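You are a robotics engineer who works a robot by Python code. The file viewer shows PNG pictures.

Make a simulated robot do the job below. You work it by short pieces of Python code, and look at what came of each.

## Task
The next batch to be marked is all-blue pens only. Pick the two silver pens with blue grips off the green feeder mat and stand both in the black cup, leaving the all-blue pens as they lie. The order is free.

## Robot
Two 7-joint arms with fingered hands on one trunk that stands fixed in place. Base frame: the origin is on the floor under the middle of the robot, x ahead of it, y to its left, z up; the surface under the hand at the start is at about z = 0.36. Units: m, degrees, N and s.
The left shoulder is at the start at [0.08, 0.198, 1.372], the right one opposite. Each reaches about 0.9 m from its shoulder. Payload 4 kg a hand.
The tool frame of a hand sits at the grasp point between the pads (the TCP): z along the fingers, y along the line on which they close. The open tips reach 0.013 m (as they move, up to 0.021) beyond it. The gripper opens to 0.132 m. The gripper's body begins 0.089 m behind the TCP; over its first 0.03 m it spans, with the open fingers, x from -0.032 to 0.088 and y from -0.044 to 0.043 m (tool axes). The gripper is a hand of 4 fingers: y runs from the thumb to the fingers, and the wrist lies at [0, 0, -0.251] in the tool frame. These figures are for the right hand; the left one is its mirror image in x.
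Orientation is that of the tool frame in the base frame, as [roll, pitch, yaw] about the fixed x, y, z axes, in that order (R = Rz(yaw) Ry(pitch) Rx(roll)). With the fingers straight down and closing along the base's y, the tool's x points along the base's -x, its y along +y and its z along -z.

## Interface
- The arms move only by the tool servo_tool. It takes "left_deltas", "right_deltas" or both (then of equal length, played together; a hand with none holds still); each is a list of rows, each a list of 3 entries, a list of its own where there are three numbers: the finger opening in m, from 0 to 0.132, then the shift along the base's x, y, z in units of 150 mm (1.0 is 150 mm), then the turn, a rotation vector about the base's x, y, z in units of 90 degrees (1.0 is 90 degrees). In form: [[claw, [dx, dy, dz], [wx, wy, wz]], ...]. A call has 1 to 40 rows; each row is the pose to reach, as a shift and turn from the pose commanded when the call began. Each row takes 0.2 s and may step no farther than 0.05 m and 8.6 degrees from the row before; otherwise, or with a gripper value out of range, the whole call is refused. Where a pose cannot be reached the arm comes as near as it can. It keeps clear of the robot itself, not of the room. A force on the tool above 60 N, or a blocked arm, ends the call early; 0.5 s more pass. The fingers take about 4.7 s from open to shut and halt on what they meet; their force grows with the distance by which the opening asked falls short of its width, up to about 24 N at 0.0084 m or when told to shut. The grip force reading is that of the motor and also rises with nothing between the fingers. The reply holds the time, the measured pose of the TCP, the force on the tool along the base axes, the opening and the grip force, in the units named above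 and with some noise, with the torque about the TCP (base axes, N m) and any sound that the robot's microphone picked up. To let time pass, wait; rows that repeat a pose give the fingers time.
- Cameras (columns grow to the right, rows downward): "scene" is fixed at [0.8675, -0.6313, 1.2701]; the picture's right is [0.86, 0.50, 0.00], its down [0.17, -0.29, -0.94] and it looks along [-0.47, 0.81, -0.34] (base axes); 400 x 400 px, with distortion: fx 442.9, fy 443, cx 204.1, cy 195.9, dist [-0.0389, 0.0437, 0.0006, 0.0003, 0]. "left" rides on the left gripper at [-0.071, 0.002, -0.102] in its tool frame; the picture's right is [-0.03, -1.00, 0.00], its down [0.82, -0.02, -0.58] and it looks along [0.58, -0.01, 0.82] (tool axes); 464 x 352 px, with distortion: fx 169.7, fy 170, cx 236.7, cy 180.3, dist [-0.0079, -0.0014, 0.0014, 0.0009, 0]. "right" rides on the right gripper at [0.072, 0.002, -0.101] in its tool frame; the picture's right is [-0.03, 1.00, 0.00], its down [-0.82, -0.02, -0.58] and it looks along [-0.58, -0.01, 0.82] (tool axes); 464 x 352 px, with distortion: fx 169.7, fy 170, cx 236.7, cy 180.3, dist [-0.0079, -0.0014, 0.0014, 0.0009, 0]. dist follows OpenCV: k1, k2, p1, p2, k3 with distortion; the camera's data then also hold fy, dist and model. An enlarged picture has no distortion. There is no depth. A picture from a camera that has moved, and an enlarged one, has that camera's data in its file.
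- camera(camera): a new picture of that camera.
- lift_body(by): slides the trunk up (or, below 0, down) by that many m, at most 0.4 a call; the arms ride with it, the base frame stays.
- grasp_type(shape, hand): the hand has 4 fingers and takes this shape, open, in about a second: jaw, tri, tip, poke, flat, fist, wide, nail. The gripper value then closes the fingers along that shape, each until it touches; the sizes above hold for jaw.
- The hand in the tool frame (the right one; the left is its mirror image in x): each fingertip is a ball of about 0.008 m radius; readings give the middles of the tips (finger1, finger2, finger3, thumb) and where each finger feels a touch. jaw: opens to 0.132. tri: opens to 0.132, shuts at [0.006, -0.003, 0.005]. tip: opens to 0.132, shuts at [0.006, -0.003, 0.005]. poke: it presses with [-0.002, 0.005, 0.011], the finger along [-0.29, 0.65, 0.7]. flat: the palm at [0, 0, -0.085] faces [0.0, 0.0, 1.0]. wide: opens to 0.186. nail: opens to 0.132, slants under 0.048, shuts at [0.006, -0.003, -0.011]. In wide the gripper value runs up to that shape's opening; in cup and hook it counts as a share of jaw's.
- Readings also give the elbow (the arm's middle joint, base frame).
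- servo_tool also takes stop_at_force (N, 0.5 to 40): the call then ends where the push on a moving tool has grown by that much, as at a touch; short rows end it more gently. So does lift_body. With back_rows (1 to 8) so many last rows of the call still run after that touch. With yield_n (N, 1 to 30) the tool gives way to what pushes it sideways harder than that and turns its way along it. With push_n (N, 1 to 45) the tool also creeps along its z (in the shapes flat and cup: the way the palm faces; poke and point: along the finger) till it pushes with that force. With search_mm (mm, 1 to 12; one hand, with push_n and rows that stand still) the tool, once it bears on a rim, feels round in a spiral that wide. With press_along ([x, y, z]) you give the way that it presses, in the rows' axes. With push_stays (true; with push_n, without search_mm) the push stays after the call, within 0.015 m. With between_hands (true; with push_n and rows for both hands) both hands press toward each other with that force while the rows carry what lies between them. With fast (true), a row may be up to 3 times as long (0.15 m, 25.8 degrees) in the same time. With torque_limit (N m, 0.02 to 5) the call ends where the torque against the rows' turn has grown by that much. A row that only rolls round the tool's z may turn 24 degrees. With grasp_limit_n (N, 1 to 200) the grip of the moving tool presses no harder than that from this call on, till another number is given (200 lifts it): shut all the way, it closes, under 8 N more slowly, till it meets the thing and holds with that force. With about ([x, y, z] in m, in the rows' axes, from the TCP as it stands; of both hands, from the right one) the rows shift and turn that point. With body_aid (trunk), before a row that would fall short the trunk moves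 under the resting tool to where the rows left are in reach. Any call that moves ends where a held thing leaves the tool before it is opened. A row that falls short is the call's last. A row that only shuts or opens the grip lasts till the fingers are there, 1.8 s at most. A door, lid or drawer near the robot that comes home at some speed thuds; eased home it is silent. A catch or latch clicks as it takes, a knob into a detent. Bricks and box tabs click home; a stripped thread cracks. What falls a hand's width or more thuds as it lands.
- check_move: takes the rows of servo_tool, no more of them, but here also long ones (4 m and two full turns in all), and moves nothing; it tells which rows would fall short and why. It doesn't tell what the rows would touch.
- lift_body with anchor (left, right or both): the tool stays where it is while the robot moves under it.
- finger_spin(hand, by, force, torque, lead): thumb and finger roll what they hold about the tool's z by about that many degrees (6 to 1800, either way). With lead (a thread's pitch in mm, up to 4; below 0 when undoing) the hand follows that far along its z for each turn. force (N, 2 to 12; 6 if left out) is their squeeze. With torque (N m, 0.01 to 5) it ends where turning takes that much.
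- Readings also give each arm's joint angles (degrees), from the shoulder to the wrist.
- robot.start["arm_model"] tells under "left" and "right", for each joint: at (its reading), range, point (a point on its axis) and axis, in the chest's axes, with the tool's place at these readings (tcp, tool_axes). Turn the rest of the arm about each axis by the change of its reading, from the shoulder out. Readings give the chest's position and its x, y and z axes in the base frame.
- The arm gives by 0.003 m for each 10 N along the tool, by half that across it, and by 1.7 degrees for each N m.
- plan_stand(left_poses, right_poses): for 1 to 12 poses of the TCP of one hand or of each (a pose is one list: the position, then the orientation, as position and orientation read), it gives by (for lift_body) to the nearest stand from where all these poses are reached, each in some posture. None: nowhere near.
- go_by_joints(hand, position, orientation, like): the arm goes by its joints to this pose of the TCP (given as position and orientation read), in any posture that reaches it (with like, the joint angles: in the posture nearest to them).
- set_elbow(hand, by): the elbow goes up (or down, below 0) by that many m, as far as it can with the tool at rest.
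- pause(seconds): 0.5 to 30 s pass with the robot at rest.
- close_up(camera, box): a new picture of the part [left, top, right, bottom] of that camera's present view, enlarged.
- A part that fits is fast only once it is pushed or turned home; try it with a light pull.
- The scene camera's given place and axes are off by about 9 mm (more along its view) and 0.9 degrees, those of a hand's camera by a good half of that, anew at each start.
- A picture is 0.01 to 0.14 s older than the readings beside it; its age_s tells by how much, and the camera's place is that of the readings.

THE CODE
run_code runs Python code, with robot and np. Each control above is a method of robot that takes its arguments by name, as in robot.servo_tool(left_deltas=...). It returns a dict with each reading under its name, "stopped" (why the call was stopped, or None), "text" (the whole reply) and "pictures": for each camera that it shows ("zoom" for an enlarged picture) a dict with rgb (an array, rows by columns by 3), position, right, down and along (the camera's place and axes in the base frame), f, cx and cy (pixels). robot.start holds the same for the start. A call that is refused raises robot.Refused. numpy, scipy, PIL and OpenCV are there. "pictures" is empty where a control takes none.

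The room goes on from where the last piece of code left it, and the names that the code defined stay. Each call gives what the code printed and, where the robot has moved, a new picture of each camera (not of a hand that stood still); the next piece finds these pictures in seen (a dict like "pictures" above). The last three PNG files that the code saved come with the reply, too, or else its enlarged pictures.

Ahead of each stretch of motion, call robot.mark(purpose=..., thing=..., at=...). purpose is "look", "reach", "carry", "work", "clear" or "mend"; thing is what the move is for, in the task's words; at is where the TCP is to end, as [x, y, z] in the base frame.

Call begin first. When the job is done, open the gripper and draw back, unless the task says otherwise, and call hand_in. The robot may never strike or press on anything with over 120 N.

Request:
begin()

```text
The code runs in /workdir/runs/start0.
time_s: 0.0
left_position: [0.5841, 0.2549, 1.1841]
left_orientation: [-180.0, -0.1, 180.0]
left_contact_force: [0.2, -0.5, -0.1]
left_wrist_torque: [-0.02, 0.02, 0.01]
left_finger_gap: 0.1318
left_finger_force: 0.1
left_shape: jaw
left_fingertips: [[-0.0183, 0.0742, 0.0057], [0.0179, 0.0739, 0.0056], [0.0177, -0.0741, 0.0053], [-0.0176, -0.0741, 0.0053]]
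left_joint angles: [6.5, 27.8, 87.8, 2.0, 108.1, 161.4, -168.4]
left_elbow: [0.295, 0.2231, 1.3317]
right_position: [0.5946, -0.2839, 1.1729]
right_orientation: [-180.0, -0.1, -179.9]
right_contact_force: [0.1, 0.1, 0.5]
right_wrist_torque: [-0.05, -0.03, 0.0]
right_finger_gap: 0.1316
right_finger_force: 0.1
right_shape: jaw
right_fingertips: [[0.0179, 0.0737, 0.0051], [-0.0185, 0.0739, 0.0046], [-0.0186, -0.0742, 0.0056], [0.0183, -0.0743, 0.0044]]
right_joint angles: [9.6, 30.0, 78.6, 9.6, 105.7, 164.1, 6.1]
right_elbow: [0.307, -0.2374, 1.3156]
trunk travel left (down, up): [-0.782, 0.058]
chest position: [0.0036, -0.0005, 1.3717]
chest axes: [[1.0, -0.0002, -0.0032], [0.0002, 1.0, 0.0001], [0.0032, -0.0001, 1.0]]
at 0 s; pictures: scene, right, left
```

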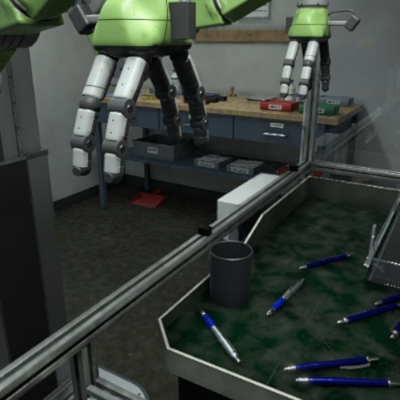

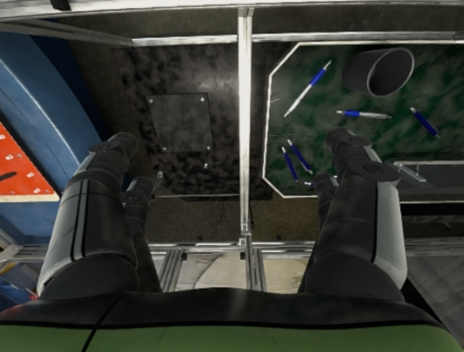

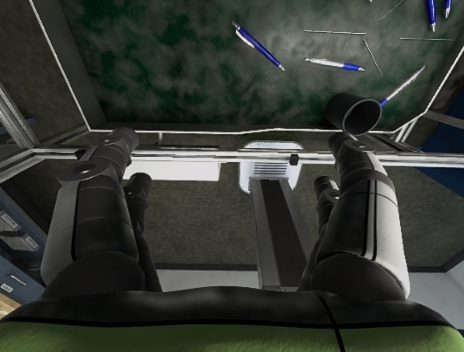

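```python
import numpy as np, cv2
from PIL import Image
S=robot.start
print(S.keys())
for k,p in S['pictures'].items():
    print(k,{a:(b if a!='rgb' else b.shape) for a,b in p.items()})
print(S['arm_model'])
r=robot.close_up(camera='scene',box=[150,200,350,400])
print(r['text']); z=r['pictures']['zoom']; print({a:(b if a!='rgb' else b.shape) for a,b in z.items()})
Image.fromarray(z['rgb']).save('z1.png')
for k in ['left','right']:
    Image.fromarray(S['pictures'][k]['rgb']).resize((464*3,352*3),Image.LANCZOS).save(k+'.png')
```

```text
dict_keys(['stopped', 'text', 'time_s', 'left_position', 'left_orientation', 'left_contact_force', 'left_wrist_torque', 'left_finger_gap', 'left_finger_force', 'left_shape', 'left_fingertips', 'left_joint angles', 'left_elbow', 'right_position', 'right_orientation', 'right_contact_force', 'right_wrist_torque', 'right_finger_gap', 'right_finger_force', 'right_shape', 'right_fingertips', 'right_joint angles', 'right_elbow', 'trunk travel left (down, up)', 'chest position', 'chest axes', 'pictures', 'arm_model'])
scene {'position': array([ 0.8675, -0.6313,  1.2701]), 'right': array([0.8633, 0.5047, 0.    ]), 'down': array([ 0.171 , -0.2924, -0.9409]), 'along': array([-0.4749,  0.8122, -0.3388]), 'f': 442.9, 'cx': 204.1, 'cy': 195.9, 'fy': 443.0, 'dist': array([-0.0389,  0.0437,  0.0006,  0.0003,  0.    ]), 'model': 'radial', 'age_s': 0.113, 'rgb': (400, 400, 3)}
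right {'position': array([ 0.5234, -0.2819,  1.2751]), 'right': array([2.560e-02, 9.997e-01, 2.000e-04]), 'down': array([ 0.8165, -0.0211,  0.577 ]), 'along': array([ 0.5768, -0.0145, -0.8168]), 'f': 169.7, 'cx': 236.7, 'cy': 180.3, 'fy': 170.0, 'dist': array([-0.0079, -0.0014,  0.0014,  0.0009,  0.    ]), 'model': 'radial', 'age_s': 0.109, 'rgb': (352, 464, 3)}
left {'position': array([0.6545, 0.258 , 1.2862]), 'right': array([ 2.460e-02, -9.997e-01, -9.000e-04]), 'down': array([-0.8147, -0.0206,  0.5795]), 'along': array([-0.5793, -0.0136, -0.815 ]), 'f': 169.7, 'cx': 236.7, 'cy': 180.3, 'fy': 170.0, 'dist': array([-0.0079, -0.0014,  0.0014,  0.0009,  0.    ]), 'model': 'radial', 'age_s': 0.135, 'rgb': (352, 464, 3)}
{'left': {'at': [6.54, 27.79, 87.8, 1.97, 108.12, 161.42, -168.43], 'range': [[-107.0, 107.0], [-66.0, 124.0], [-26.0, 95.0], [2.0, 147.0], [-164.0, 164.0], [-164.0, 164.0], [-172.0, 172.0]], 'point': [[0.0752, 0.1977, 0.1004], [0.0756, 0.1977, 0.0004], [0.1538, 0.2066, -0.148], [0.2885, 0.2221, -0.0425], [0.391, 0.2338, -0.0289], [0.5735, 0.2548, 0.0676], [0.5739, 0.2548, -0.0024]], 'axis': [[-0.0032, 0.0001, 1.0], [0.1139, -0.9935, 0.0005], [0.1139, -0.9935, 0.0005], [0.1139, -0.9935, 0.0005], [-0.8793, -0.101, -0.4654], [-0.851, 0.1738, 0.4955], [-0.0055, 0.0, 1.0]], 'slides': [False, False, False, False, False, False, False], 'tcp': [0.5749, 0.2548, -0.1837], 'tool_axes': [[-1.0, 0.0001, -0.0055], [0.0001, 1.0, 0.0], [0.0055, 0.0, -1.0]]}, 'right': {'at': [9.62, 30.01, 78.65, 9.61, 105.68, 164.07, 6.06], 'range': [[-107.0, 107.0], [-66.0, 124.0], [-26.0, 95.0], [2.0, 147.0], [-164.0, 164.0], [-164.0, 164.0], [-172.0, 172.0]], 'point': [[0.0752, -0.1974, 0.1005], [0.0756, -0.1974, 0.0004], [0.1589, -0.2115, -0.1447], [0.3041, -0.2361, -0.0564], [0.4056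, -0.2533, -0.0416], [0.5855, -0.2839, 0.0573], [0.5859, -0.2839, -0.0127]], 'axis': [[0.0032, -0.0001, -1.0], [-0.1672, -0.9859, -0.0004], [-0.1672, -0.9859, -0.0004], [-0.1672, -0.9859, -0.0004], [0.8668, -0.1472, 0.4764], [0.8643, 0.0911, -0.4946], [0.0064, 0.0002, -1.0]], 'slides': [False, False, False, False, False, False, False], 'tcp': [0.5871, -0.2838, -0.1941], 'tool_axes': [[-1.0, 0.0006, -0.0064], [0.0006, 1.0, 0.0002], [0.0064, 0.0002, -1.0]]}}
1.99 times; it has an f, cx and cy of its own
{'position': array([ 0.8675, -0.6313,  1.2701]), 'right': array([0.8633, 0.5047, 0.    ]), 'down': array([ 0.171 , -0.2924, -0.9409]), 'along': array([-0.4749,  0.8122, -0.3388]), 'f': 879.8, 'cx': 108.0, 'cy': -8.2, 'age_s': 0.113, 'rgb': (400, 400, 3)}
at 0 s; pictures: z1.png, left.png, right.png
```

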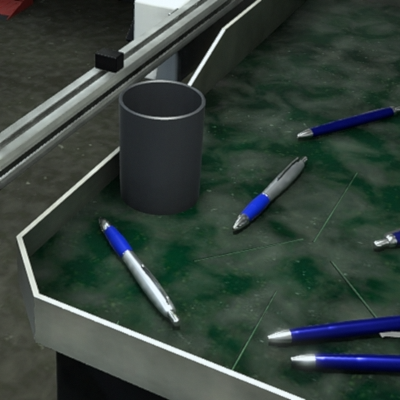

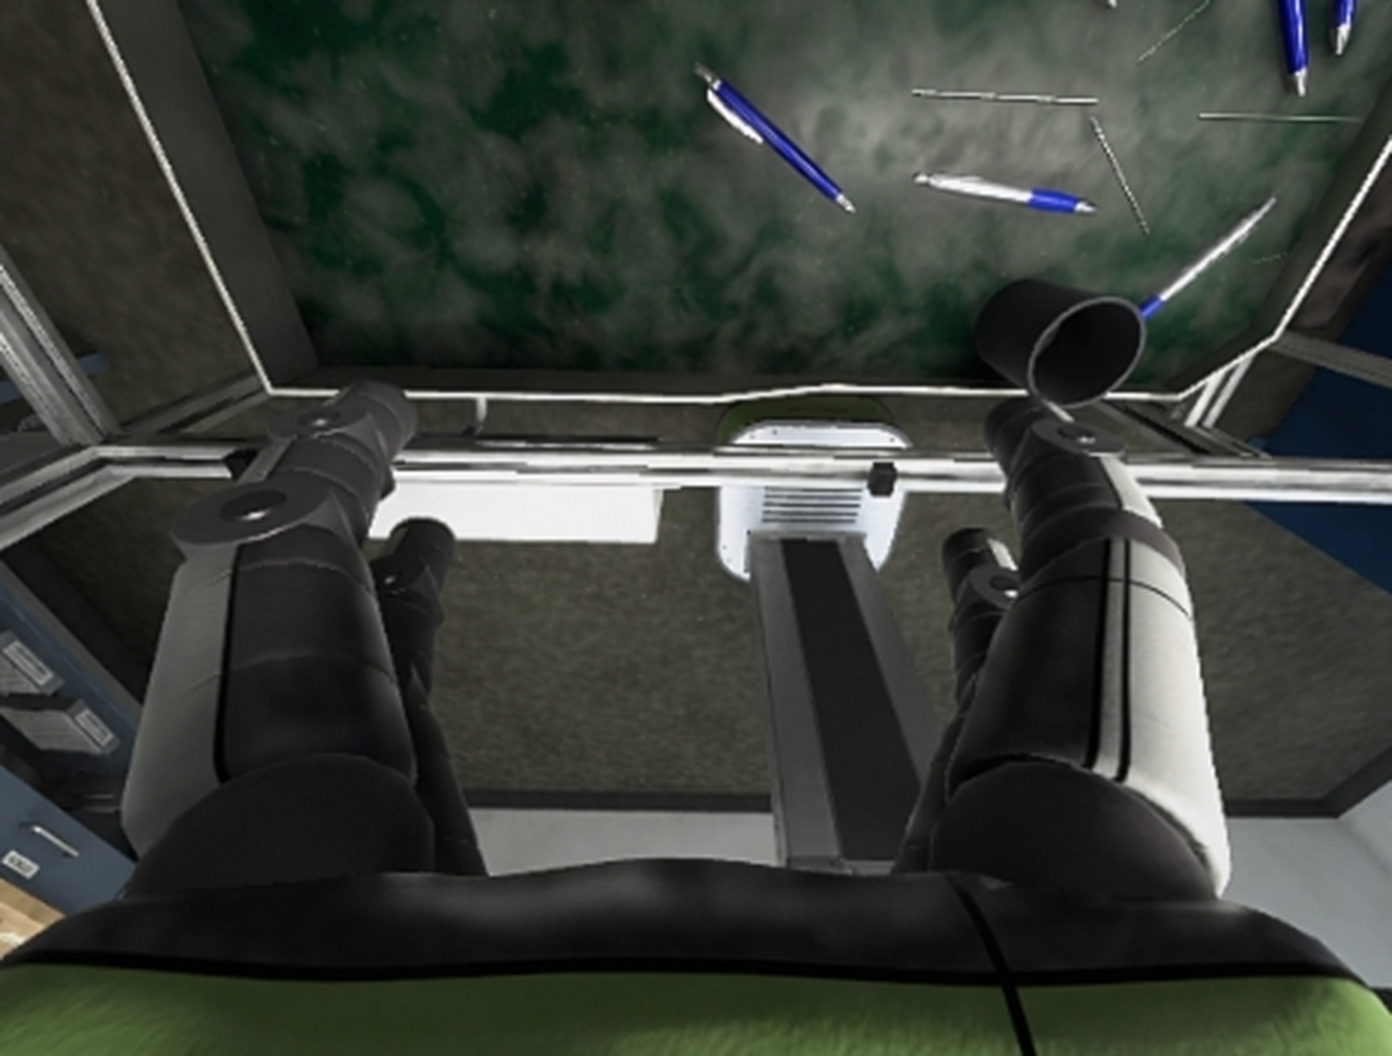

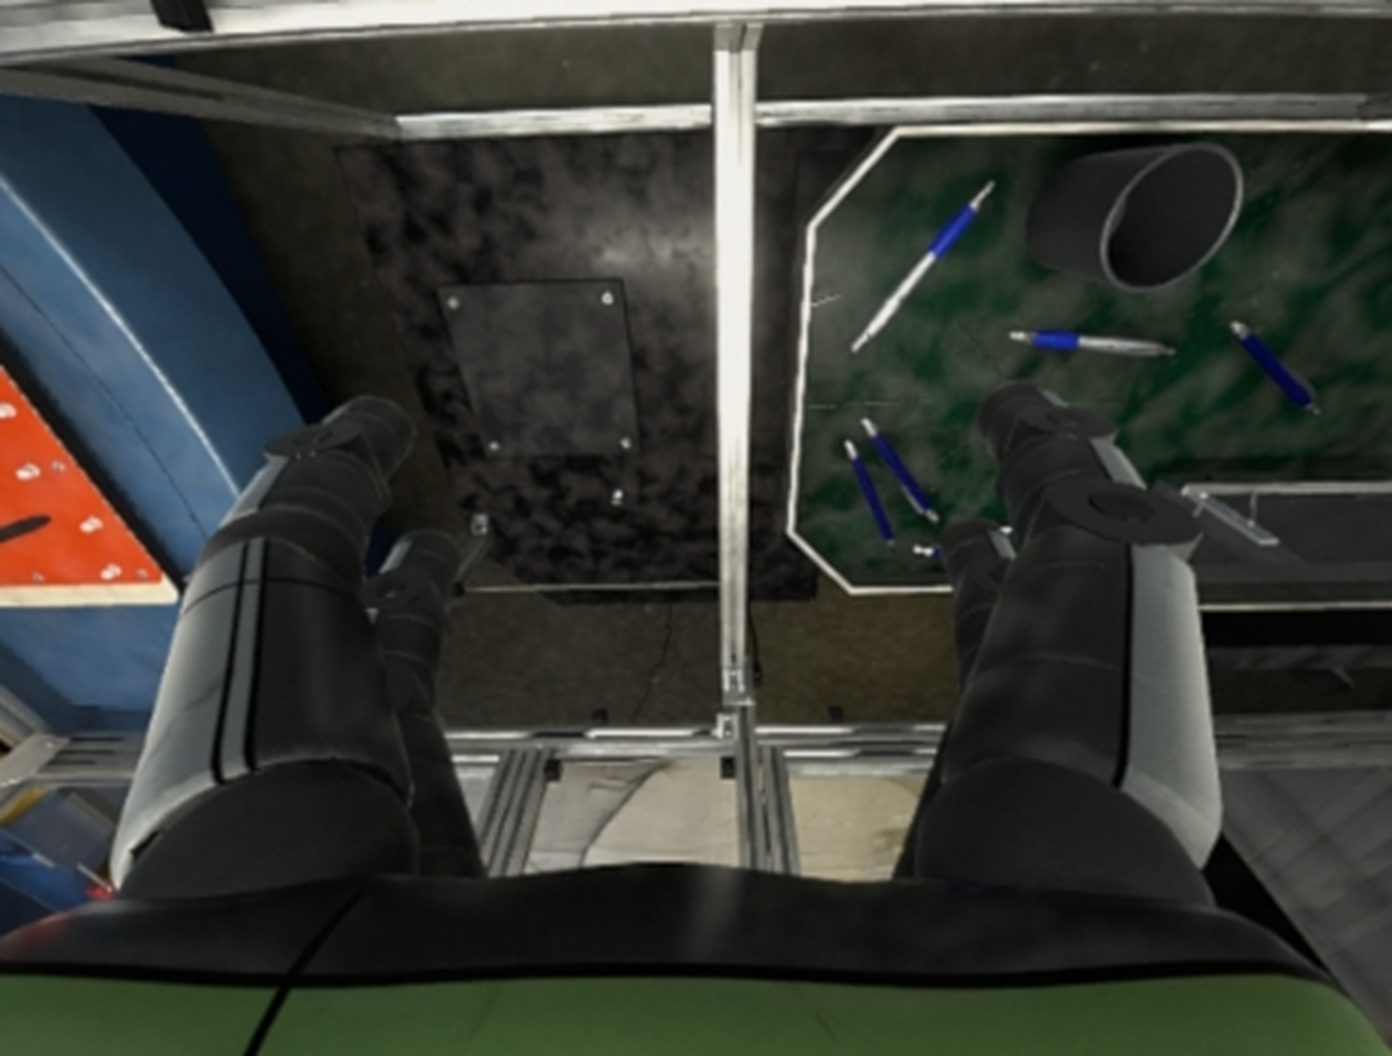

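```python
def zoom(cam,box,name,scale=2):
    r=robot.close_up(camera=cam,box=box); z=r['pictures']['zoom']
    im=Image.fromarray(z['rgb']); im.resize((im.width*scale,im.height*scale),Image.LANCZOS).save(name+'.png')
    print(name,r['text'],z['rgb'].shape,z['f'],z['cx'],z['cy'])
    z['scale']=scale
    return z
zs=zoom('scene',[180,230,320,370],'zs')
zr=zoom('right',[275,35,425,135],'zr')
zl=zoom('left',[295,40,435,145],'zl')
```

```text
zs 2.84 times; it has an f, cx and cy of its own (400, 400, 3) 1257.5 68.8 -97.0
zr 3.01 times; it has an f, cx and cy of its own (354, 464, 3) 511.4 -115.7 469.9
zl 3.21 times; it has an f, cx and cy of its own (354, 464, 3) 545.5 -187.7 465.3
at 0 s; pictures: zs.png, zr.png, zl.png
```

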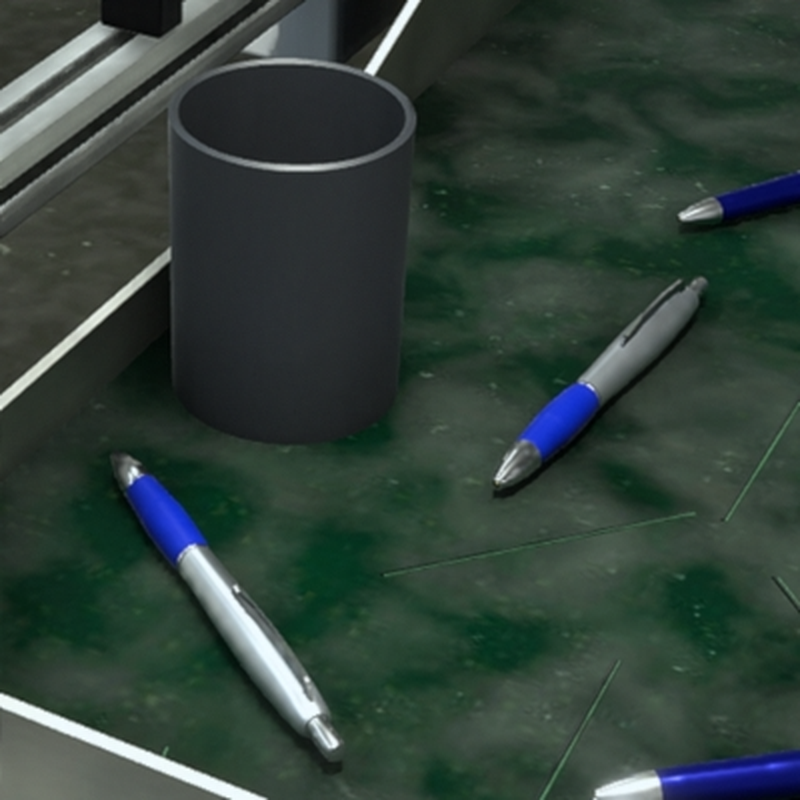

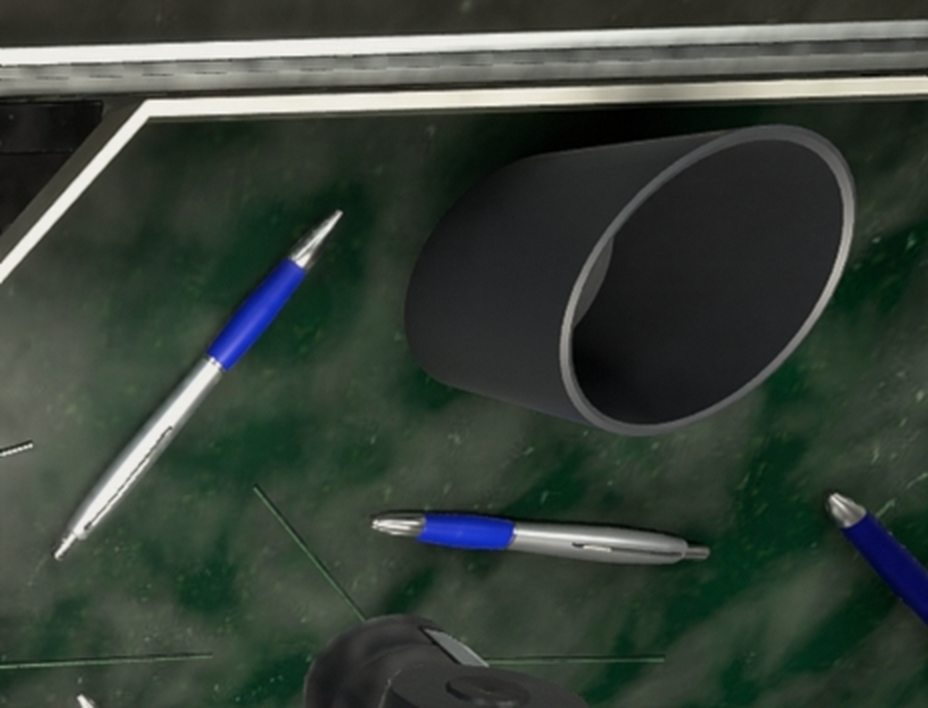

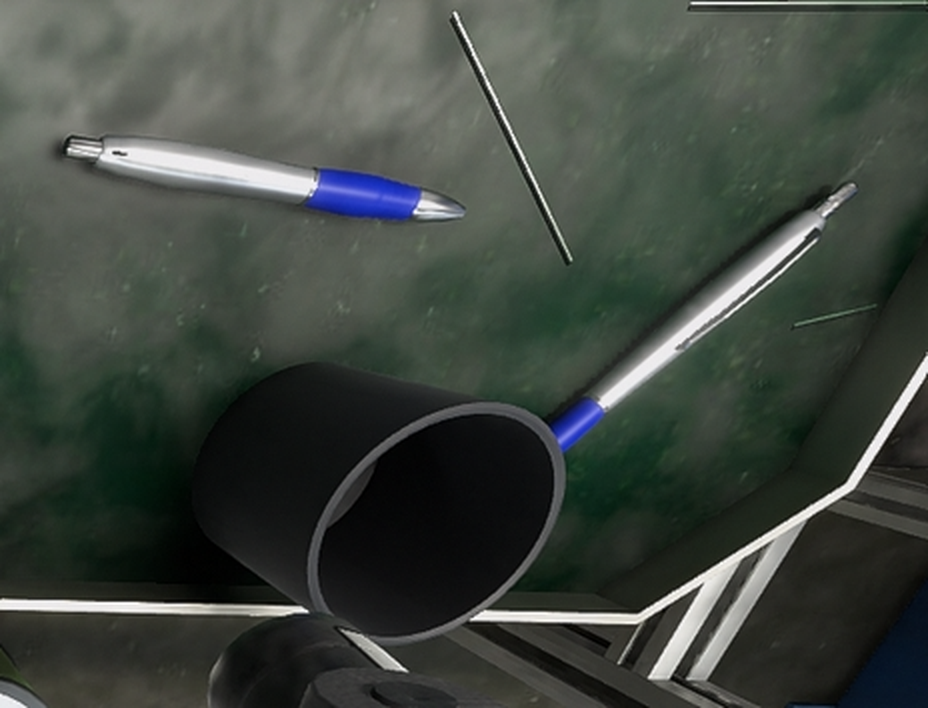

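```python
def ray(p,u,v):
    s=p.get('scale',1)
    u=(u+0.5)/s-0.5; v=(v+0.5)/s-0.5
    if 'dist' in p:
        K=np.array([[p['f'],0,p['cx']],[0,p['fy'],p['cy']],[0,0,1]])
        x,y=cv2.undistortPoints(np.array([[[u,v]]],float),K,np.array(p['dist']))[0,0]
    else:
        x=(u-p['cx'])/p['f']; y=(v-p['cy'])/p['f']
    d=x*np.array(p['right'])+y*np.array(p['down'])+np.array(p['along'])
    return np.array(p['position'],float),d/np.linalg.norm(d)
def tri(obs):
    A=np.zeros((3,3));b=np.zeros(3);R=[ray(*o) for o in obs]
    for o,d in R:
        M=np.eye(3)-np.outer(d,d);A+=M;b+=M@o
    X=np.linalg.solve(A,b)
    return X,[round(1000*np.linalg.norm(np.cross(X-o,d)),1) for o,d in R]
def onz(p,u,v,z):
    o,d=ray(p,u,v); return o+d*(z-o[2])/d[2]
def proj(p,X):
    X=np.atleast_2d(X)-p['position']
    c=np.stack([X@p['right'],X@p['down'],X@p['along']],1)
    if 'dist' in p:
        K=np.array([[p['f'],0,p['cx']],[0,p['fy'],p['cy']],[0,0,1]])
        uv=cv2.projectPoints(c,np.zeros(3),np.zeros(3),K,np.array(p['dist']))[0][:,0]
    else:
        uv=c[:,:2]/c[:,2:]*p['f']+[p['cx'],p['cy']]
    s=p.get('scale',1)
    return (uv+0.5)*s-0.5
np.set_printoptions(precision=4,suppress=True)
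feat={'A_tip':[(zs,116,455),(zr,340,211)],
'A_ring':[(zs,193,555),(zr,217,362),(zl,598,403)],
'A_btn':[(zs,335,752),(zr,57,557),(zl,855,186)],
'B_tip':[(zs,497,486),(zr,372,523),(zl,467,213)],
'B_ring':[(zs,588,392),(zr,514,535),(zl,313,187)],
'B_btn':[(zs,702,281),(zr,709,553),(zl,65,146)],
'scr1':[(zs,385,575),(zr,256,487),(zl,570,263)],
'cupC':[(zs,292,114),(zr,707,280),(zl,435,522)],
}
for k,o in feat.items():
    print(k,*tri(o), '| hands', *(tri(o[1:]) if len(o)==3 else ''))
Ps=dict(S['pictures']['scene']);Pr=dict(S['pictures']['right']);Pl=dict(S['pictures']['left'])
Pr['scale']=3;Pl['scale']=3
Image.fromarray(Ps['rgb']).resize((1200,1200),Image.LANCZOS).save('scene.png');Ps['scale']=3
z2=zoom('scene',[260,130,400,330],'z2')
```

```text
A_tip [ 0.5294 -0.0737  0.8242] [np.float64(4.0), np.float64(4.0)] | hands
A_ring [ 0.5802 -0.1123  0.8315] [np.float64(2.0), np.float64(7.7), np.float64(6.8)] | hands [ 0.5796 -0.1135  0.8291] [np.float64(7.1), np.float64(7.1)]
A_btn [ 0.6501 -0.1632  0.8312] [np.float64(1.5), np.float64(6.9), np.float64(6.4)] | hands [ 0.6501 -0.1643  0.8291] [np.float64(6.6), np.float64(6.6)]
B_tip [ 0.6398 -0.0346  0.8295] [np.float64(1.4), np.float64(6.6), np.float64(5.7)] | hands [ 0.6394 -0.0352  0.8285] [np.float64(6.1), np.float64(6.1)]
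B_ring [0.6458 0.0237 0.8318] [np.float64(1.3), np.float64(7.0), np.float64(5.9)] | hands [0.6452 0.0234 0.8318] [np.float64(6.5), np.float64(6.5)]
B_btn [0.6549 0.1105 0.8295] [np.float64(0.4), np.float64(6.1), np.float64(6.0)] | hands [0.6549 0.1104 0.829 ] [np.float64(6.0), np.float64(6.0)]
scr1 [ 0.6259 -0.083   0.8236] [np.float64(1.9), np.float64(6.7), np.float64(5.5)] | hands [ 0.6253 -0.084   0.8219] [np.float64(6.0), np.float64(6.0)]
cupC [ 0.5551 -0.0073  0.9179] [np.float64(2.2), np.float64(9.8), np.float64(8.3)] | hands [ 0.5541 -0.0084  0.9167] [np.float64(9.0), np.float64(9.0)]
z2 1.99 times; it has an f, cx and cy of its own (400, 400, 3) 880.5 -10.3 131.8
at 0 s; pictures: scene.png, z2.png
```

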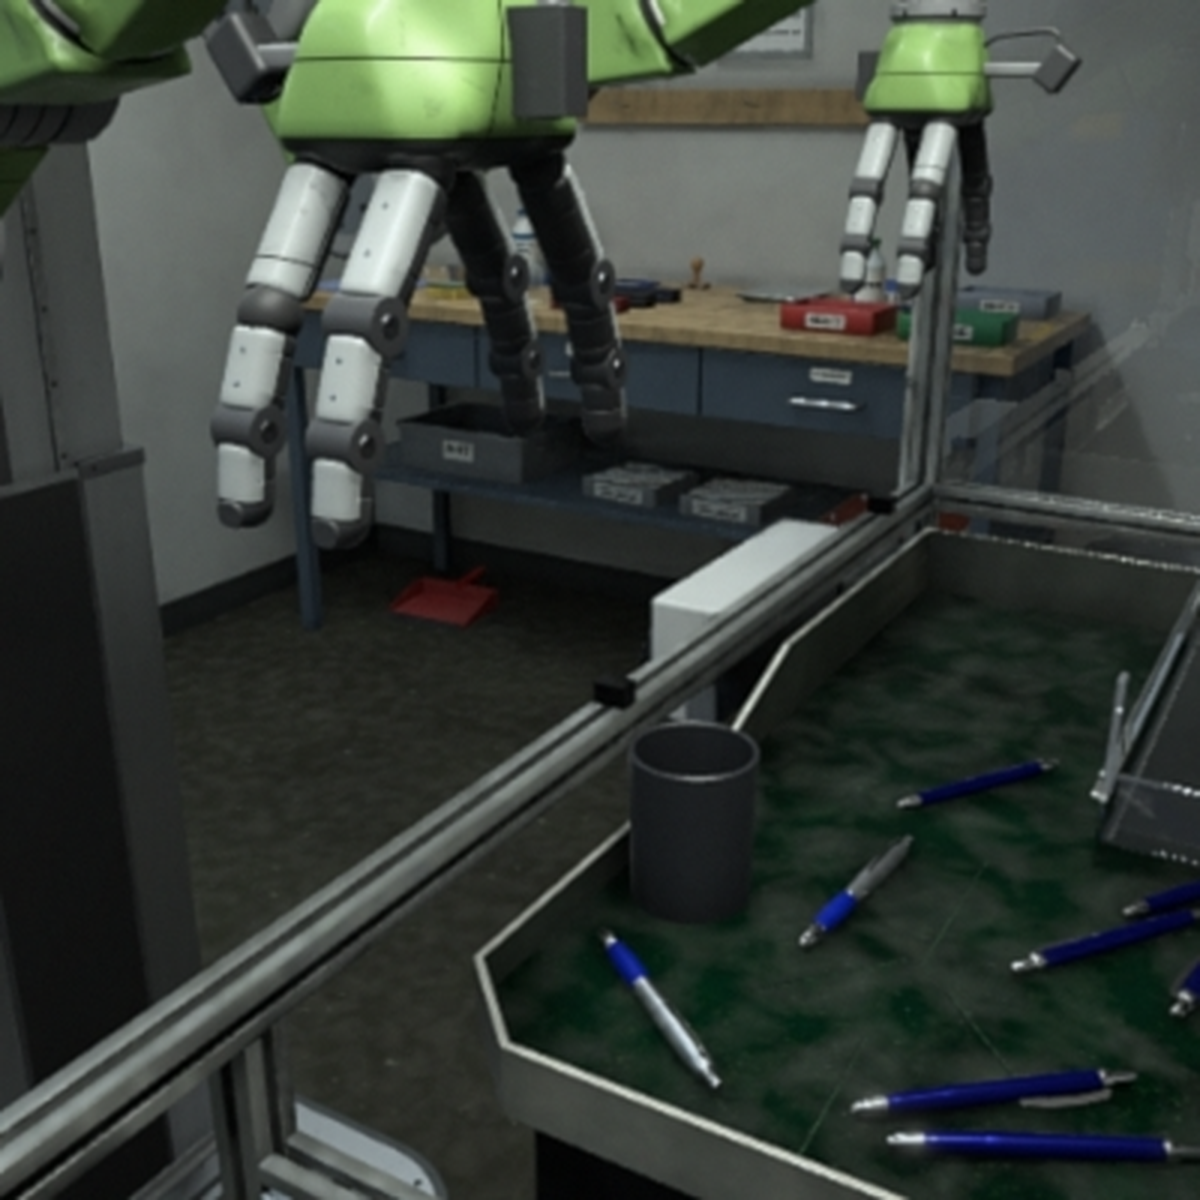

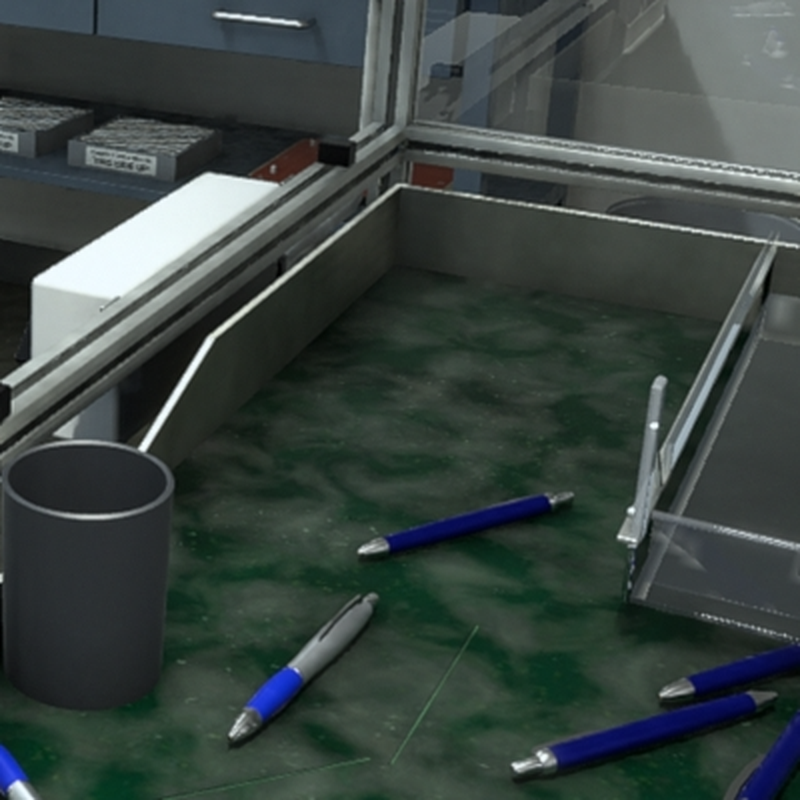

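```python
z3=zoom('scene',[60,80,220,240],'z3')
z4=zoom('left',[230,110,390,230],'z4')
z5=zoom('right',[80,110,400,210],'z5')
from scipy.spatial.transform import Rotation as Rot
def pose(r,h): return np.array(r[h+'_position']),Rot.from_euler('xyz',r[h+'_orientation'],degrees=True).as_matrix()
def tips(r,h):
    p,R=pose(r,h); return p+np.array(r[h+'_fingertips'])@R.T
def draw(p,pts,name,rad=None):
    s=p.get('scale',1)
    im=np.array(Image.fromarray(p['rgb']).resize((p['rgb'].shape[1]*s,p['rgb'].shape[0]*s),Image.LANCZOS))
    for X in pts:
        uv=proj(p,X)[0]
        if abs(uv).max()>5000: continue
        cv2.circle(im,tuple(int(round(a)) for a in uv),2,(255,0,0),-1)
        if rad:
            d=X-p['position'];d/=np.linalg.norm(d);a=np.cross(d,[0.3,0.5,0.1]);a/=np.linalg.norm(a);b=np.cross(d,a)
            t=np.linspace(0,2*np.pi,40)
            c=proj(p,X+rad*(np.outer(np.cos(t),a)+np.outer(np.sin(t),b)))
            cv2.polylines(im,[np.round(c).astype(np.int32)],True,(255,255,0),1)
    Image.fromarray(im).save(name+'.png')
draw(z3,tips(S,'right'),'z3',0.008);draw(z4,tips(S,'left'),'z4',0.008);draw(z5,tips(S,'right'),'z5',0.008)
print('knob',tri([(Ps,614,690),(Pl,882,478)]))
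print('knob2',tri([(Ps,880,503),(Pl,240,463)]))
print('tray corner',tri([(Ps,480,958),(Pl,1180,398),(Pr,897,130)]))
print('tray corner2',tri([(Ps,503,1043),(Pl,1277,340),(Pr,812,228)]))
print('tray far',tri([(Ps,925,530),(Pl,272,390)]))
print('white box',tri([(Ps,653,600),(Pl,655,541)]))
```

```text
z3 2.49 times; it has an f, cx and cy of its own (400, 400, 3) 1101.4 360.4 289.8
z4 2.88 times; it has an f, cx and cy of its own (354, 464, 3) 488.4 19.2 207.8
z5 1.43 times; it has an f, cx and cy of its own (354, 464, 3) 243.3 227.6 206.9
knob (array([0.4418, 0.1016, 0.8883]), [np.float64(2.4), np.float64(2.4)])
knob2 (array([0.4363, 0.6727, 0.8804]), [np.float64(5.5), np.float64(5.5)])
tray corner (array([ 0.5049, -0.158 ,  0.849 ]), [np.float64(3.8), np.float64(5.4), np.float64(8.1)])
tray corner2 (array([ 0.5573, -0.2096,  0.8512]), [np.float64(2.5), np.float64(4.8), np.float64(6.4)])
tray far (array([0.5033, 0.6144, 0.8777]), [np.float64(4.7), np.float64(4.7)])
white box (array([0.36  , 0.3065, 0.875 ]), [np.float64(1.6), np.float64(1.6)])
at 0 s; pictures: z3.png, z4.png, z5.png
```

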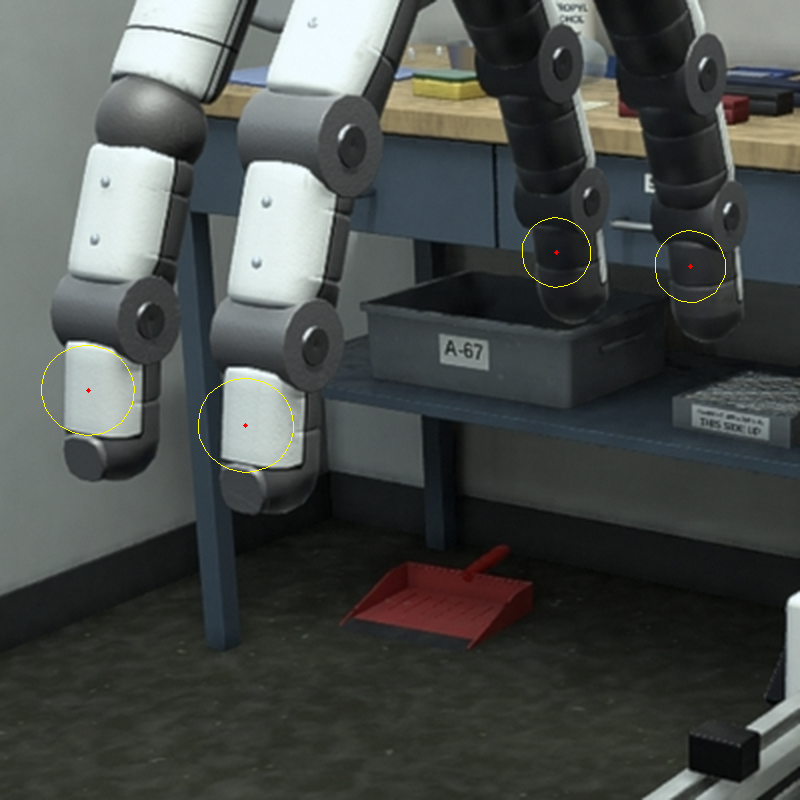

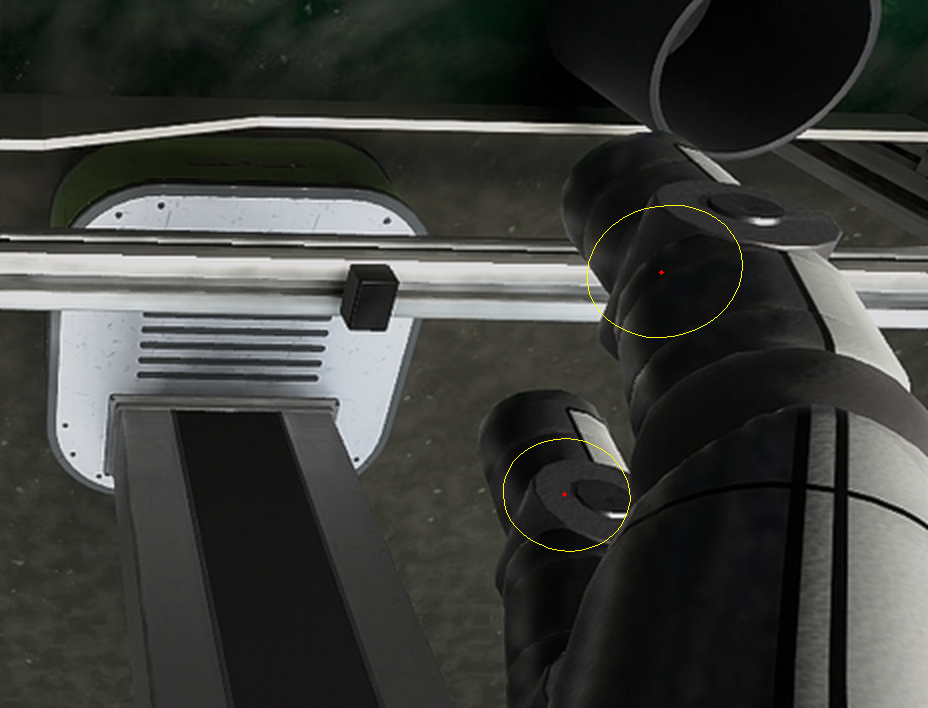

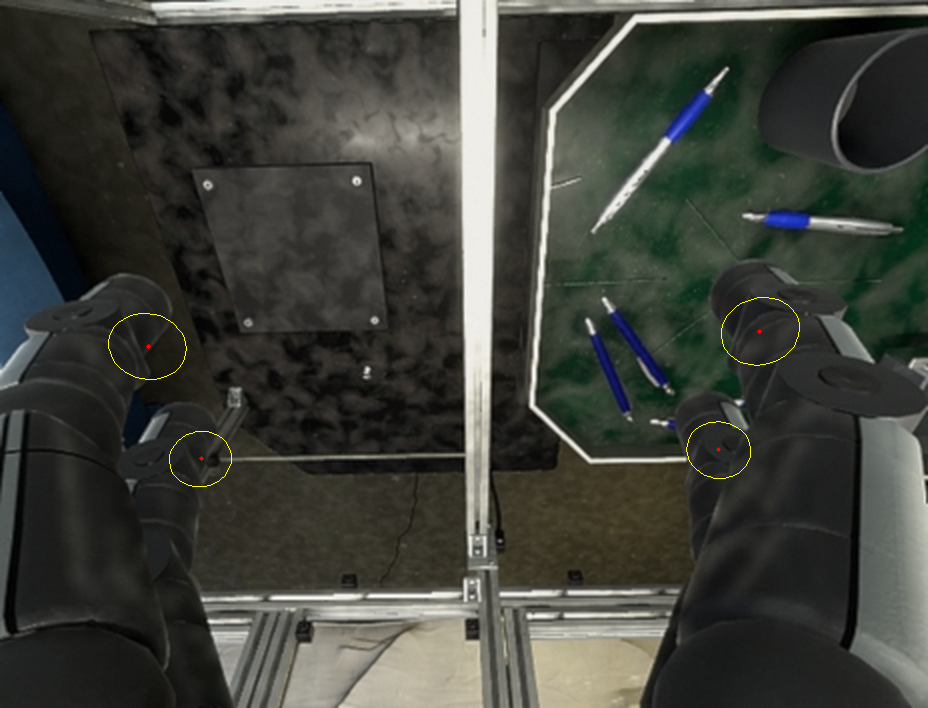

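```python
z6=zoom('scene',[265,45,335,115],'z6')
z7=zoom('left',[70,110,230,230],'z7')
draw(z6,tips(S,'left'),'z6',0.008);draw(z7,tips(S,'left'),'z7',0.008)
z8=zoom('right',[255,100,455,220],'z8')
draw(z8,tips(S,'right'),'z8',0.008)
```

```text
z6 5.65 times; it has an f, cx and cy of its own (400, 400, 3) 2501.7 -344.4 857.7
z7 2.86 times; it has an f, cx and cy of its own (354, 464, 3) 484.5 483.1 207.9
z8 2.27 times; it has an f, cx and cy of its own (354, 464, 3) 385.8 -41.6 225.3
at 0 s; pictures: z6.png, z7.png, z8.png
```

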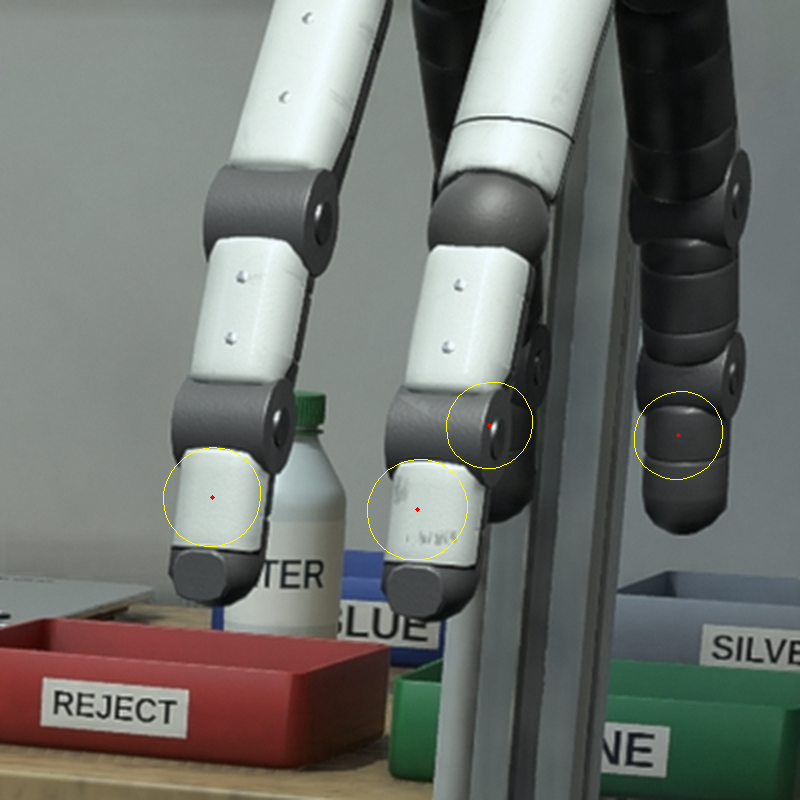

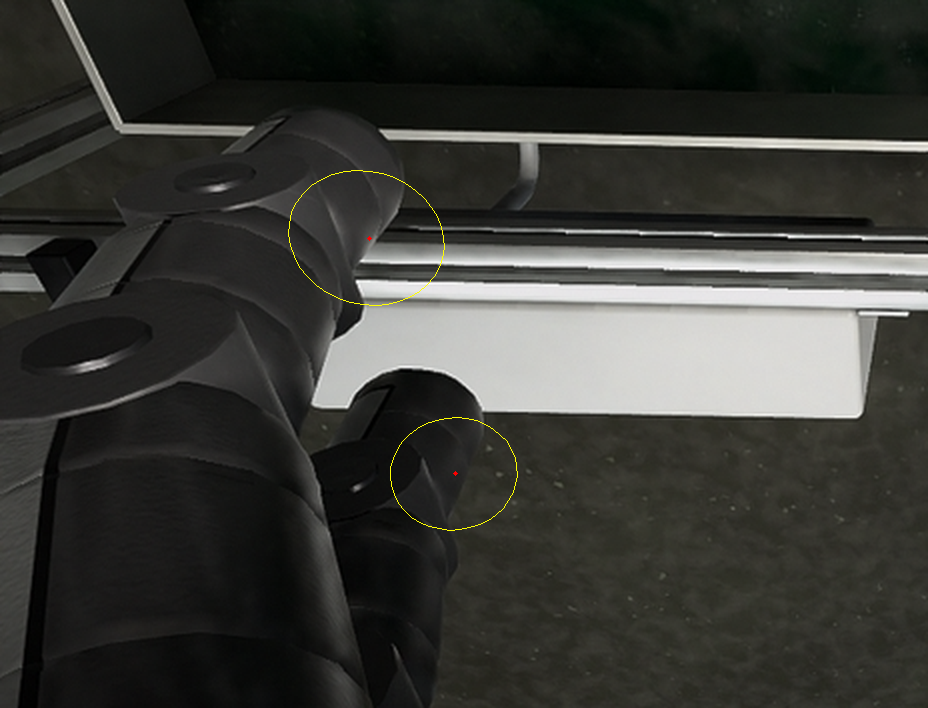

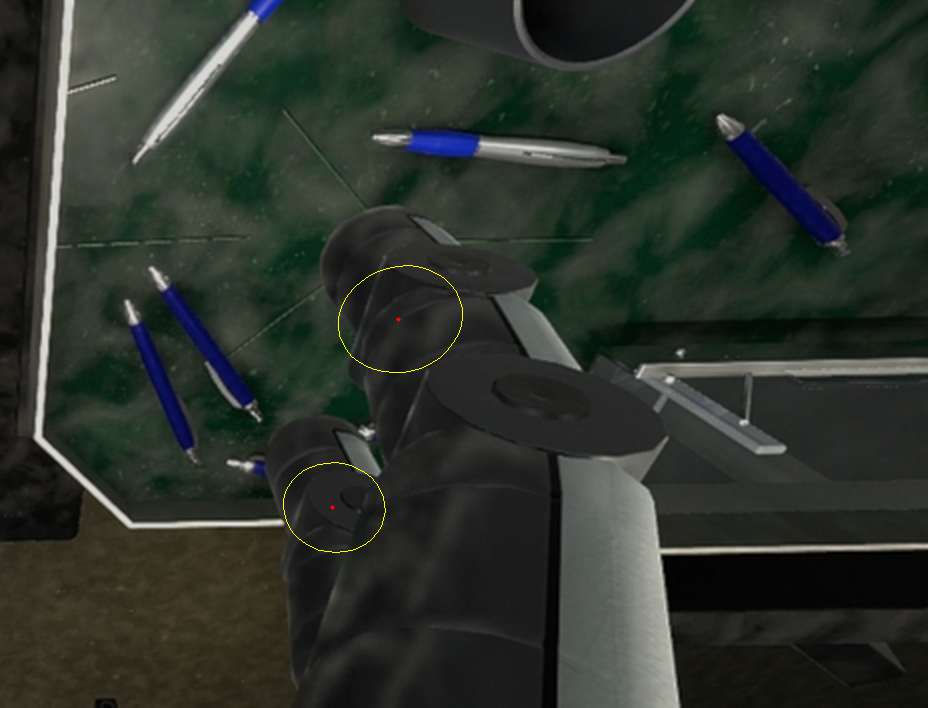

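```python
from scipy.optimize import least_squares
for p,c in [(zs,'scene'),(z2,'scene'),(z3,'scene'),(z6,'scene'),(Ps,'scene'),(zr,'right'),(z5,'right'),(z8,'right'),(Pr,'right'),(zl,'left'),(z4,'left'),(z7,'left'),(Pl,'left')]: p['cam']=c
CAL={c:np.zeros(6) for c in ['scene','left','right']}
def corr(p,cal=None):
    e=(cal or CAL)[p['cam']]
    R=np.stack([p['right'],p['down'],p['along']],1)
    q=dict(p); q['position']=p['position']+R@e[:3]
    R2=R@Rot.from_rotvec(e[3:]).as_matrix()
    q['right'],q['down'],q['along']=R2.T
    return q
tr=tips(S,'right');tl=tips(S,'left')
known=[(z3,112,434,tr[3]),(z3,271,467,tr[2]),(z3,573,289,tr[0]),(z3,709,306,tr[1]),
(z6,219,558,tl[2]),(z6,429,571,tl[3]),(z6,685,491,tl[0]),
(z5,131,306,tr[3]),(z5,183,431,tr[2]),(z8,380,260,tr[0]),(z8,315,461,tr[1]),
(z4,636,197,tl[3]),(z4,540,446,tl[2]),(z7,329,175,tl[0]),(z7,421,425,tl[1])]
F={k:v for k,v in feat.items() if k!='cupC'}
F.update({'tc1':[(Ps,480,958),(zl,638,617),(zr,148,108)],'tc2':[(Ps,503,1043),(zl,850,487),(z5,551,110)],
'C_tip':[(zs,679,217),(zr,830,494),(Pl,853,211)],'C_btn':[(z2,574,496),(z8,846,252),(Pl,697,67)],
'scr1b':[(zs,695,514),(zl,454,14)],'scr2':[(zs,619,661),(zr,212,656),(zl,689,7)],'scr3':[(z2,477,627),(zr,664,660),(Pl,913,93)],
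'tfar':[(z2,399,186),(z7,121,128)],'knob':[(z3,724,728),(z4,367,305)],
'D_tip':[(Ps,851,1106),(z8,151,268),(Pl,1301,94)],'E_tip':[(Ps,888,1139),(z8,127,300),(Pl,1339,54)]})
def fit(F,known,sig_dz=0.006,same=None):
    keys=list(F);X0=np.concatenate([tri(F[k])[0] for k in keys])
    cams=['scene','left','right']
    def res(x):
        cal={c:x[6*i:6*i+6] for i,c in enumerate(cams)};dz=x[18];X=x[19:].reshape(-1,3);r=[]
        cache={}
        def cp(p):
            if id(p) not in cache: cache[id(p)]=corr(p,cal)
            return cache[id(p)]
        for k,Xk in zip(keys,X):
            for p,u,v in F[k]:
                o,d=ray(cp(p),u,v); r+=list(np.cross(Xk-o,d)/(0.003 if k in('knob','tfar') else 0.001))
        for p,u,v,T in known:
            o,d=ray(cp(p),u,v); r+=list(np.cross(T-[0,0,dz]-o,d)/0.001)
        r+=list(cal['scene'][:3]/0.007)+list(cal['scene'][3:]/np.radians(0.7))
        for c in cams[1:]: r+=list(cal[c][:3]/0.004)+list(cal[c][3:]/np.radians(0.4))
        r.append(dz/sig_dz)
        return np.array(r)
    s=least_squares(res,np.r_[np.zeros(19),X0],x_scale=0.01)
    x=s.x
    print('cost',s.cost,'dz',x[18])
    cal={c:x[6*i:6*i+6] for i,c in enumerate(cams)}
    for c in cams: print(c,cal[c][:3]*1000,np.degrees(cal[c][3:]))
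    return cal,dict(zip(keys,x[19:].reshape(-1,3)))
for sg in [0.0001,0.01]:
    cal,XX=fit(F,known,sg)
    for k in XX: print(k,XX[k])
```

```text
cost 16.881298672593307 dz 5.691660283136329e-06
scene [-5.0119 -6.2975 -1.6554] [0.2183 0.1664 0.009 ]
left [3.9396 7.4815 1.1703] [ 0.0351 -0.0256  0.3119]
right [3.3614 8.7192 1.7397] [0.148  0.0475 0.0288]
A_tip [ 0.5337 -0.0791  0.8411]
A_ring [ 0.579  -0.1125  0.8431]
A_btn [ 0.6477 -0.1632  0.8428]
B_tip [ 0.638  -0.0363  0.8414]
B_ring [0.6441 0.0211 0.8439]
B_btn [0.6534 0.1065 0.842 ]
scr1 [ 0.6241 -0.0839  0.8355]
tc1 [ 0.5051 -0.1568  0.8599]
tc2 [ 0.5558 -0.2086  0.8607]
C_tip [0.6321 0.1468 0.8401]
C_btn [0.7109 0.264  0.8407]
scr1b [ 0.6905 -0.0117  0.8349]
scr2 [ 0.694  -0.0859  0.8352]
scr3 [0.7011 0.1168 0.8341]
tfar [0.5063 0.5982 0.8953]
knob [0.4383 0.1027 0.9075]
D_tip [ 0.7085 -0.1439  0.8419]
E_tip [ 0.7297 -0.1556  0.8416]
cost 15.792382158011423 dz 0.0038267350643821606
scene [-5.0029 -2.9024 -0.5721] [ 0.1972  0.1688 -0.0119]
left [3.9938 5.3636 4.1301] [ 0.0563 -0.0442  0.3029]
right [3.4024 6.5298 4.7137] [0.129  0.0326 0.0275]
A_tip [ 0.5338 -0.0791  0.8371]
A_ring [ 0.5792 -0.1125  0.8391]
A_btn [ 0.6479 -0.1633  0.8389]
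B_tip [ 0.6382 -0.0363  0.8375]
B_ring [0.6443 0.0212 0.84  ]
B_btn [0.6536 0.1066 0.8381]
scr1 [ 0.6243 -0.0839  0.8316]
tc1 [ 0.5052 -0.1568  0.8559]
tc2 [ 0.5559 -0.2087  0.8567]
C_tip [0.6322 0.1469 0.8362]
C_btn [0.7111 0.2641 0.8368]
scr1b [ 0.6907 -0.0117  0.831 ]
scr2 [ 0.6942 -0.0859  0.8313]
scr3 [0.7013 0.1169 0.8302]
tfar [0.5062 0.5988 0.8911]
knob [0.4383 0.1027 0.9036]
D_tip [ 0.7087 -0.1439  0.838 ]
E_tip [ 0.7298 -0.1556  0.8377]
at 0 s; pictures: none, as the robot has not moved
```

```python
cal,XX=fit(F,known,0.002);CAL.update(cal)
rim=[(zs,169,114),(zs,416,117),(zs,292,59),(zs,292,171),(zr,560,350),(zr,855,200),(zr,775,125),(zr,638,435),(zl,307,575),(zl,565,470),(zl,490,402),(zl,385,643)]
def rr(x):
    return [np.linalg.norm(onz(corr(p),u,v,x[2])[:2]-x[:2])-x[3] for p,u,v in rim]
s=least_squares(rr,[0.555,-0.007,0.925,0.037]);CUP=s.x;print('cup',CUP,np.round(s.fun*1000,1))
print('cup base front',onz(corr(zs),287,443,0.834),np.linalg.norm(onz(corr(zs),287,443,0.834)[:2]-CUP[:2]))
for k in ['A_tip','A_ring','A_btn','B_tip','B_ring','B_btn','scr1']: print(k,XX[k])
# pen dia
for (a,b) in [((238,655),(272,630)),((150,530),(182,510))]:
    o,d=ray(corr(zs),*a);o,d2=ray(corr(zs),*b);print(np.linalg.norm(d-d2)*np.linalg.norm(XX['A_ring']-o))
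AM=S['arm_model']
CH=np.array(S['chest position']);CA=np.array(S['chest axes']).T
def fk(h,q,dz=0,pts=False):
    m=AM[h];R=np.eye(3);t=np.zeros(3);P=[]
    for i in range(7):
        a=np.array(m['axis'][i]);p=np.array(m['point'][i])
        P.append(R@p+t)
        Ri=Rot.from_rotvec(a/np.linalg.norm(a)*np.radians(q[i]-m['at'][i])).as_matrix()
        t=t+R@(p-Ri@p);R=R@Ri
    pos=CH+CA@(R@np.array(m['tcp'])+t)+[0,0,dz];Rt=CA@R@np.array(m['tool_axes']).T
    if pts: return pos,Rt,np.array([CH+CA@p+[0,0,dz] for p in P])
    return pos,Rt
def ik(h,pos,R,q0,dz=0):
    lo,hi=np.array(AM[h]['range']).T
    def r(q):
        p,Rt=fk(h,q,dz)
        return np.r_[(p-pos)*1000,np.degrees(Rot.from_matrix(Rt@R.T).as_rotvec())*3,(q-q0)*0.01]
    s=least_squares(r,np.clip(q0,lo+1e-3,hi-1e-3),bounds=(lo,hi))
    return s.x,np.linalg.norm(s.fun[:3]),np.linalg.norm(s.fun[3:6])/3
for h in AM: print(fk(h,AM[h]['at'],pts=True))
```

```text
cost 16.46531055228277 dz 0.0014654094533567523
scene [-5.0085 -5.0005 -1.2415] [0.2102 0.1673 0.001 ]
left [3.9603 6.6724 2.301 ] [ 0.0432 -0.0327  0.3085]
right [3.3771 7.8828 2.8758] [0.1408 0.0418 0.0283]
cup [ 0.5551 -0.0086  0.9282  0.0378] [ 0.1 -0.2  0.6  0.   0.5 -0.7 -0.1 -0.2  0.6 -0.  -0.1 -0.5]
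cup base front [ 0.5715 -0.0403  0.834 ] 0.03565631452793695
A_tip [ 0.5337 -0.0791  0.8395]
A_ring [ 0.5791 -0.1125  0.8416]
A_btn [ 0.6478 -0.1632  0.8413]
B_tip [ 0.6381 -0.0363  0.84  ]
B_ring [0.6442 0.0212 0.8424]
B_btn [0.6535 0.1066 0.8405]
scr1 [ 0.6242 -0.0839  0.834 ]
0.011553828149820658
0.01050727147359966
(array([0.578 , 0.2542, 1.1862]), array([[-1.    ,  0.0003,  0.0023],
       [ 0.0003,  1.    ,  0.0001],
       [-0.0023,  0.0001, -1.    ]]), array([[0.0792, 0.1972, 1.4719],
       [0.0792, 0.1972, 1.3719],
       [0.157 , 0.2061, 1.2232],
       [0.292 , 0.2215, 1.3283],
       [0.3946, 0.2332, 1.3416],
       [0.5774, 0.2542, 1.4375],
       [0.5775, 0.2542, 1.3675]]))
(array([ 0.59  , -0.2844,  1.1757]), array([[-1.    ,  0.0008,  0.0032],
       [ 0.0008,  1.    ,  0.0003],
       [-0.0032,  0.0003, -1.    ]]), array([[ 0.0791, -0.1979,  1.4719],
       [ 0.0792, -0.1979,  1.3718],
       [ 0.162 , -0.212 ,  1.2265],
       [ 0.3075, -0.2367,  1.3143],
       [ 0.409 , -0.2539,  1.3288],
       [ 0.5892, -0.2845,  1.4271],
       [ 0.5894, -0.2845,  1.3571]]))
at 0 s; pictures: none, as the robot has not moved
```

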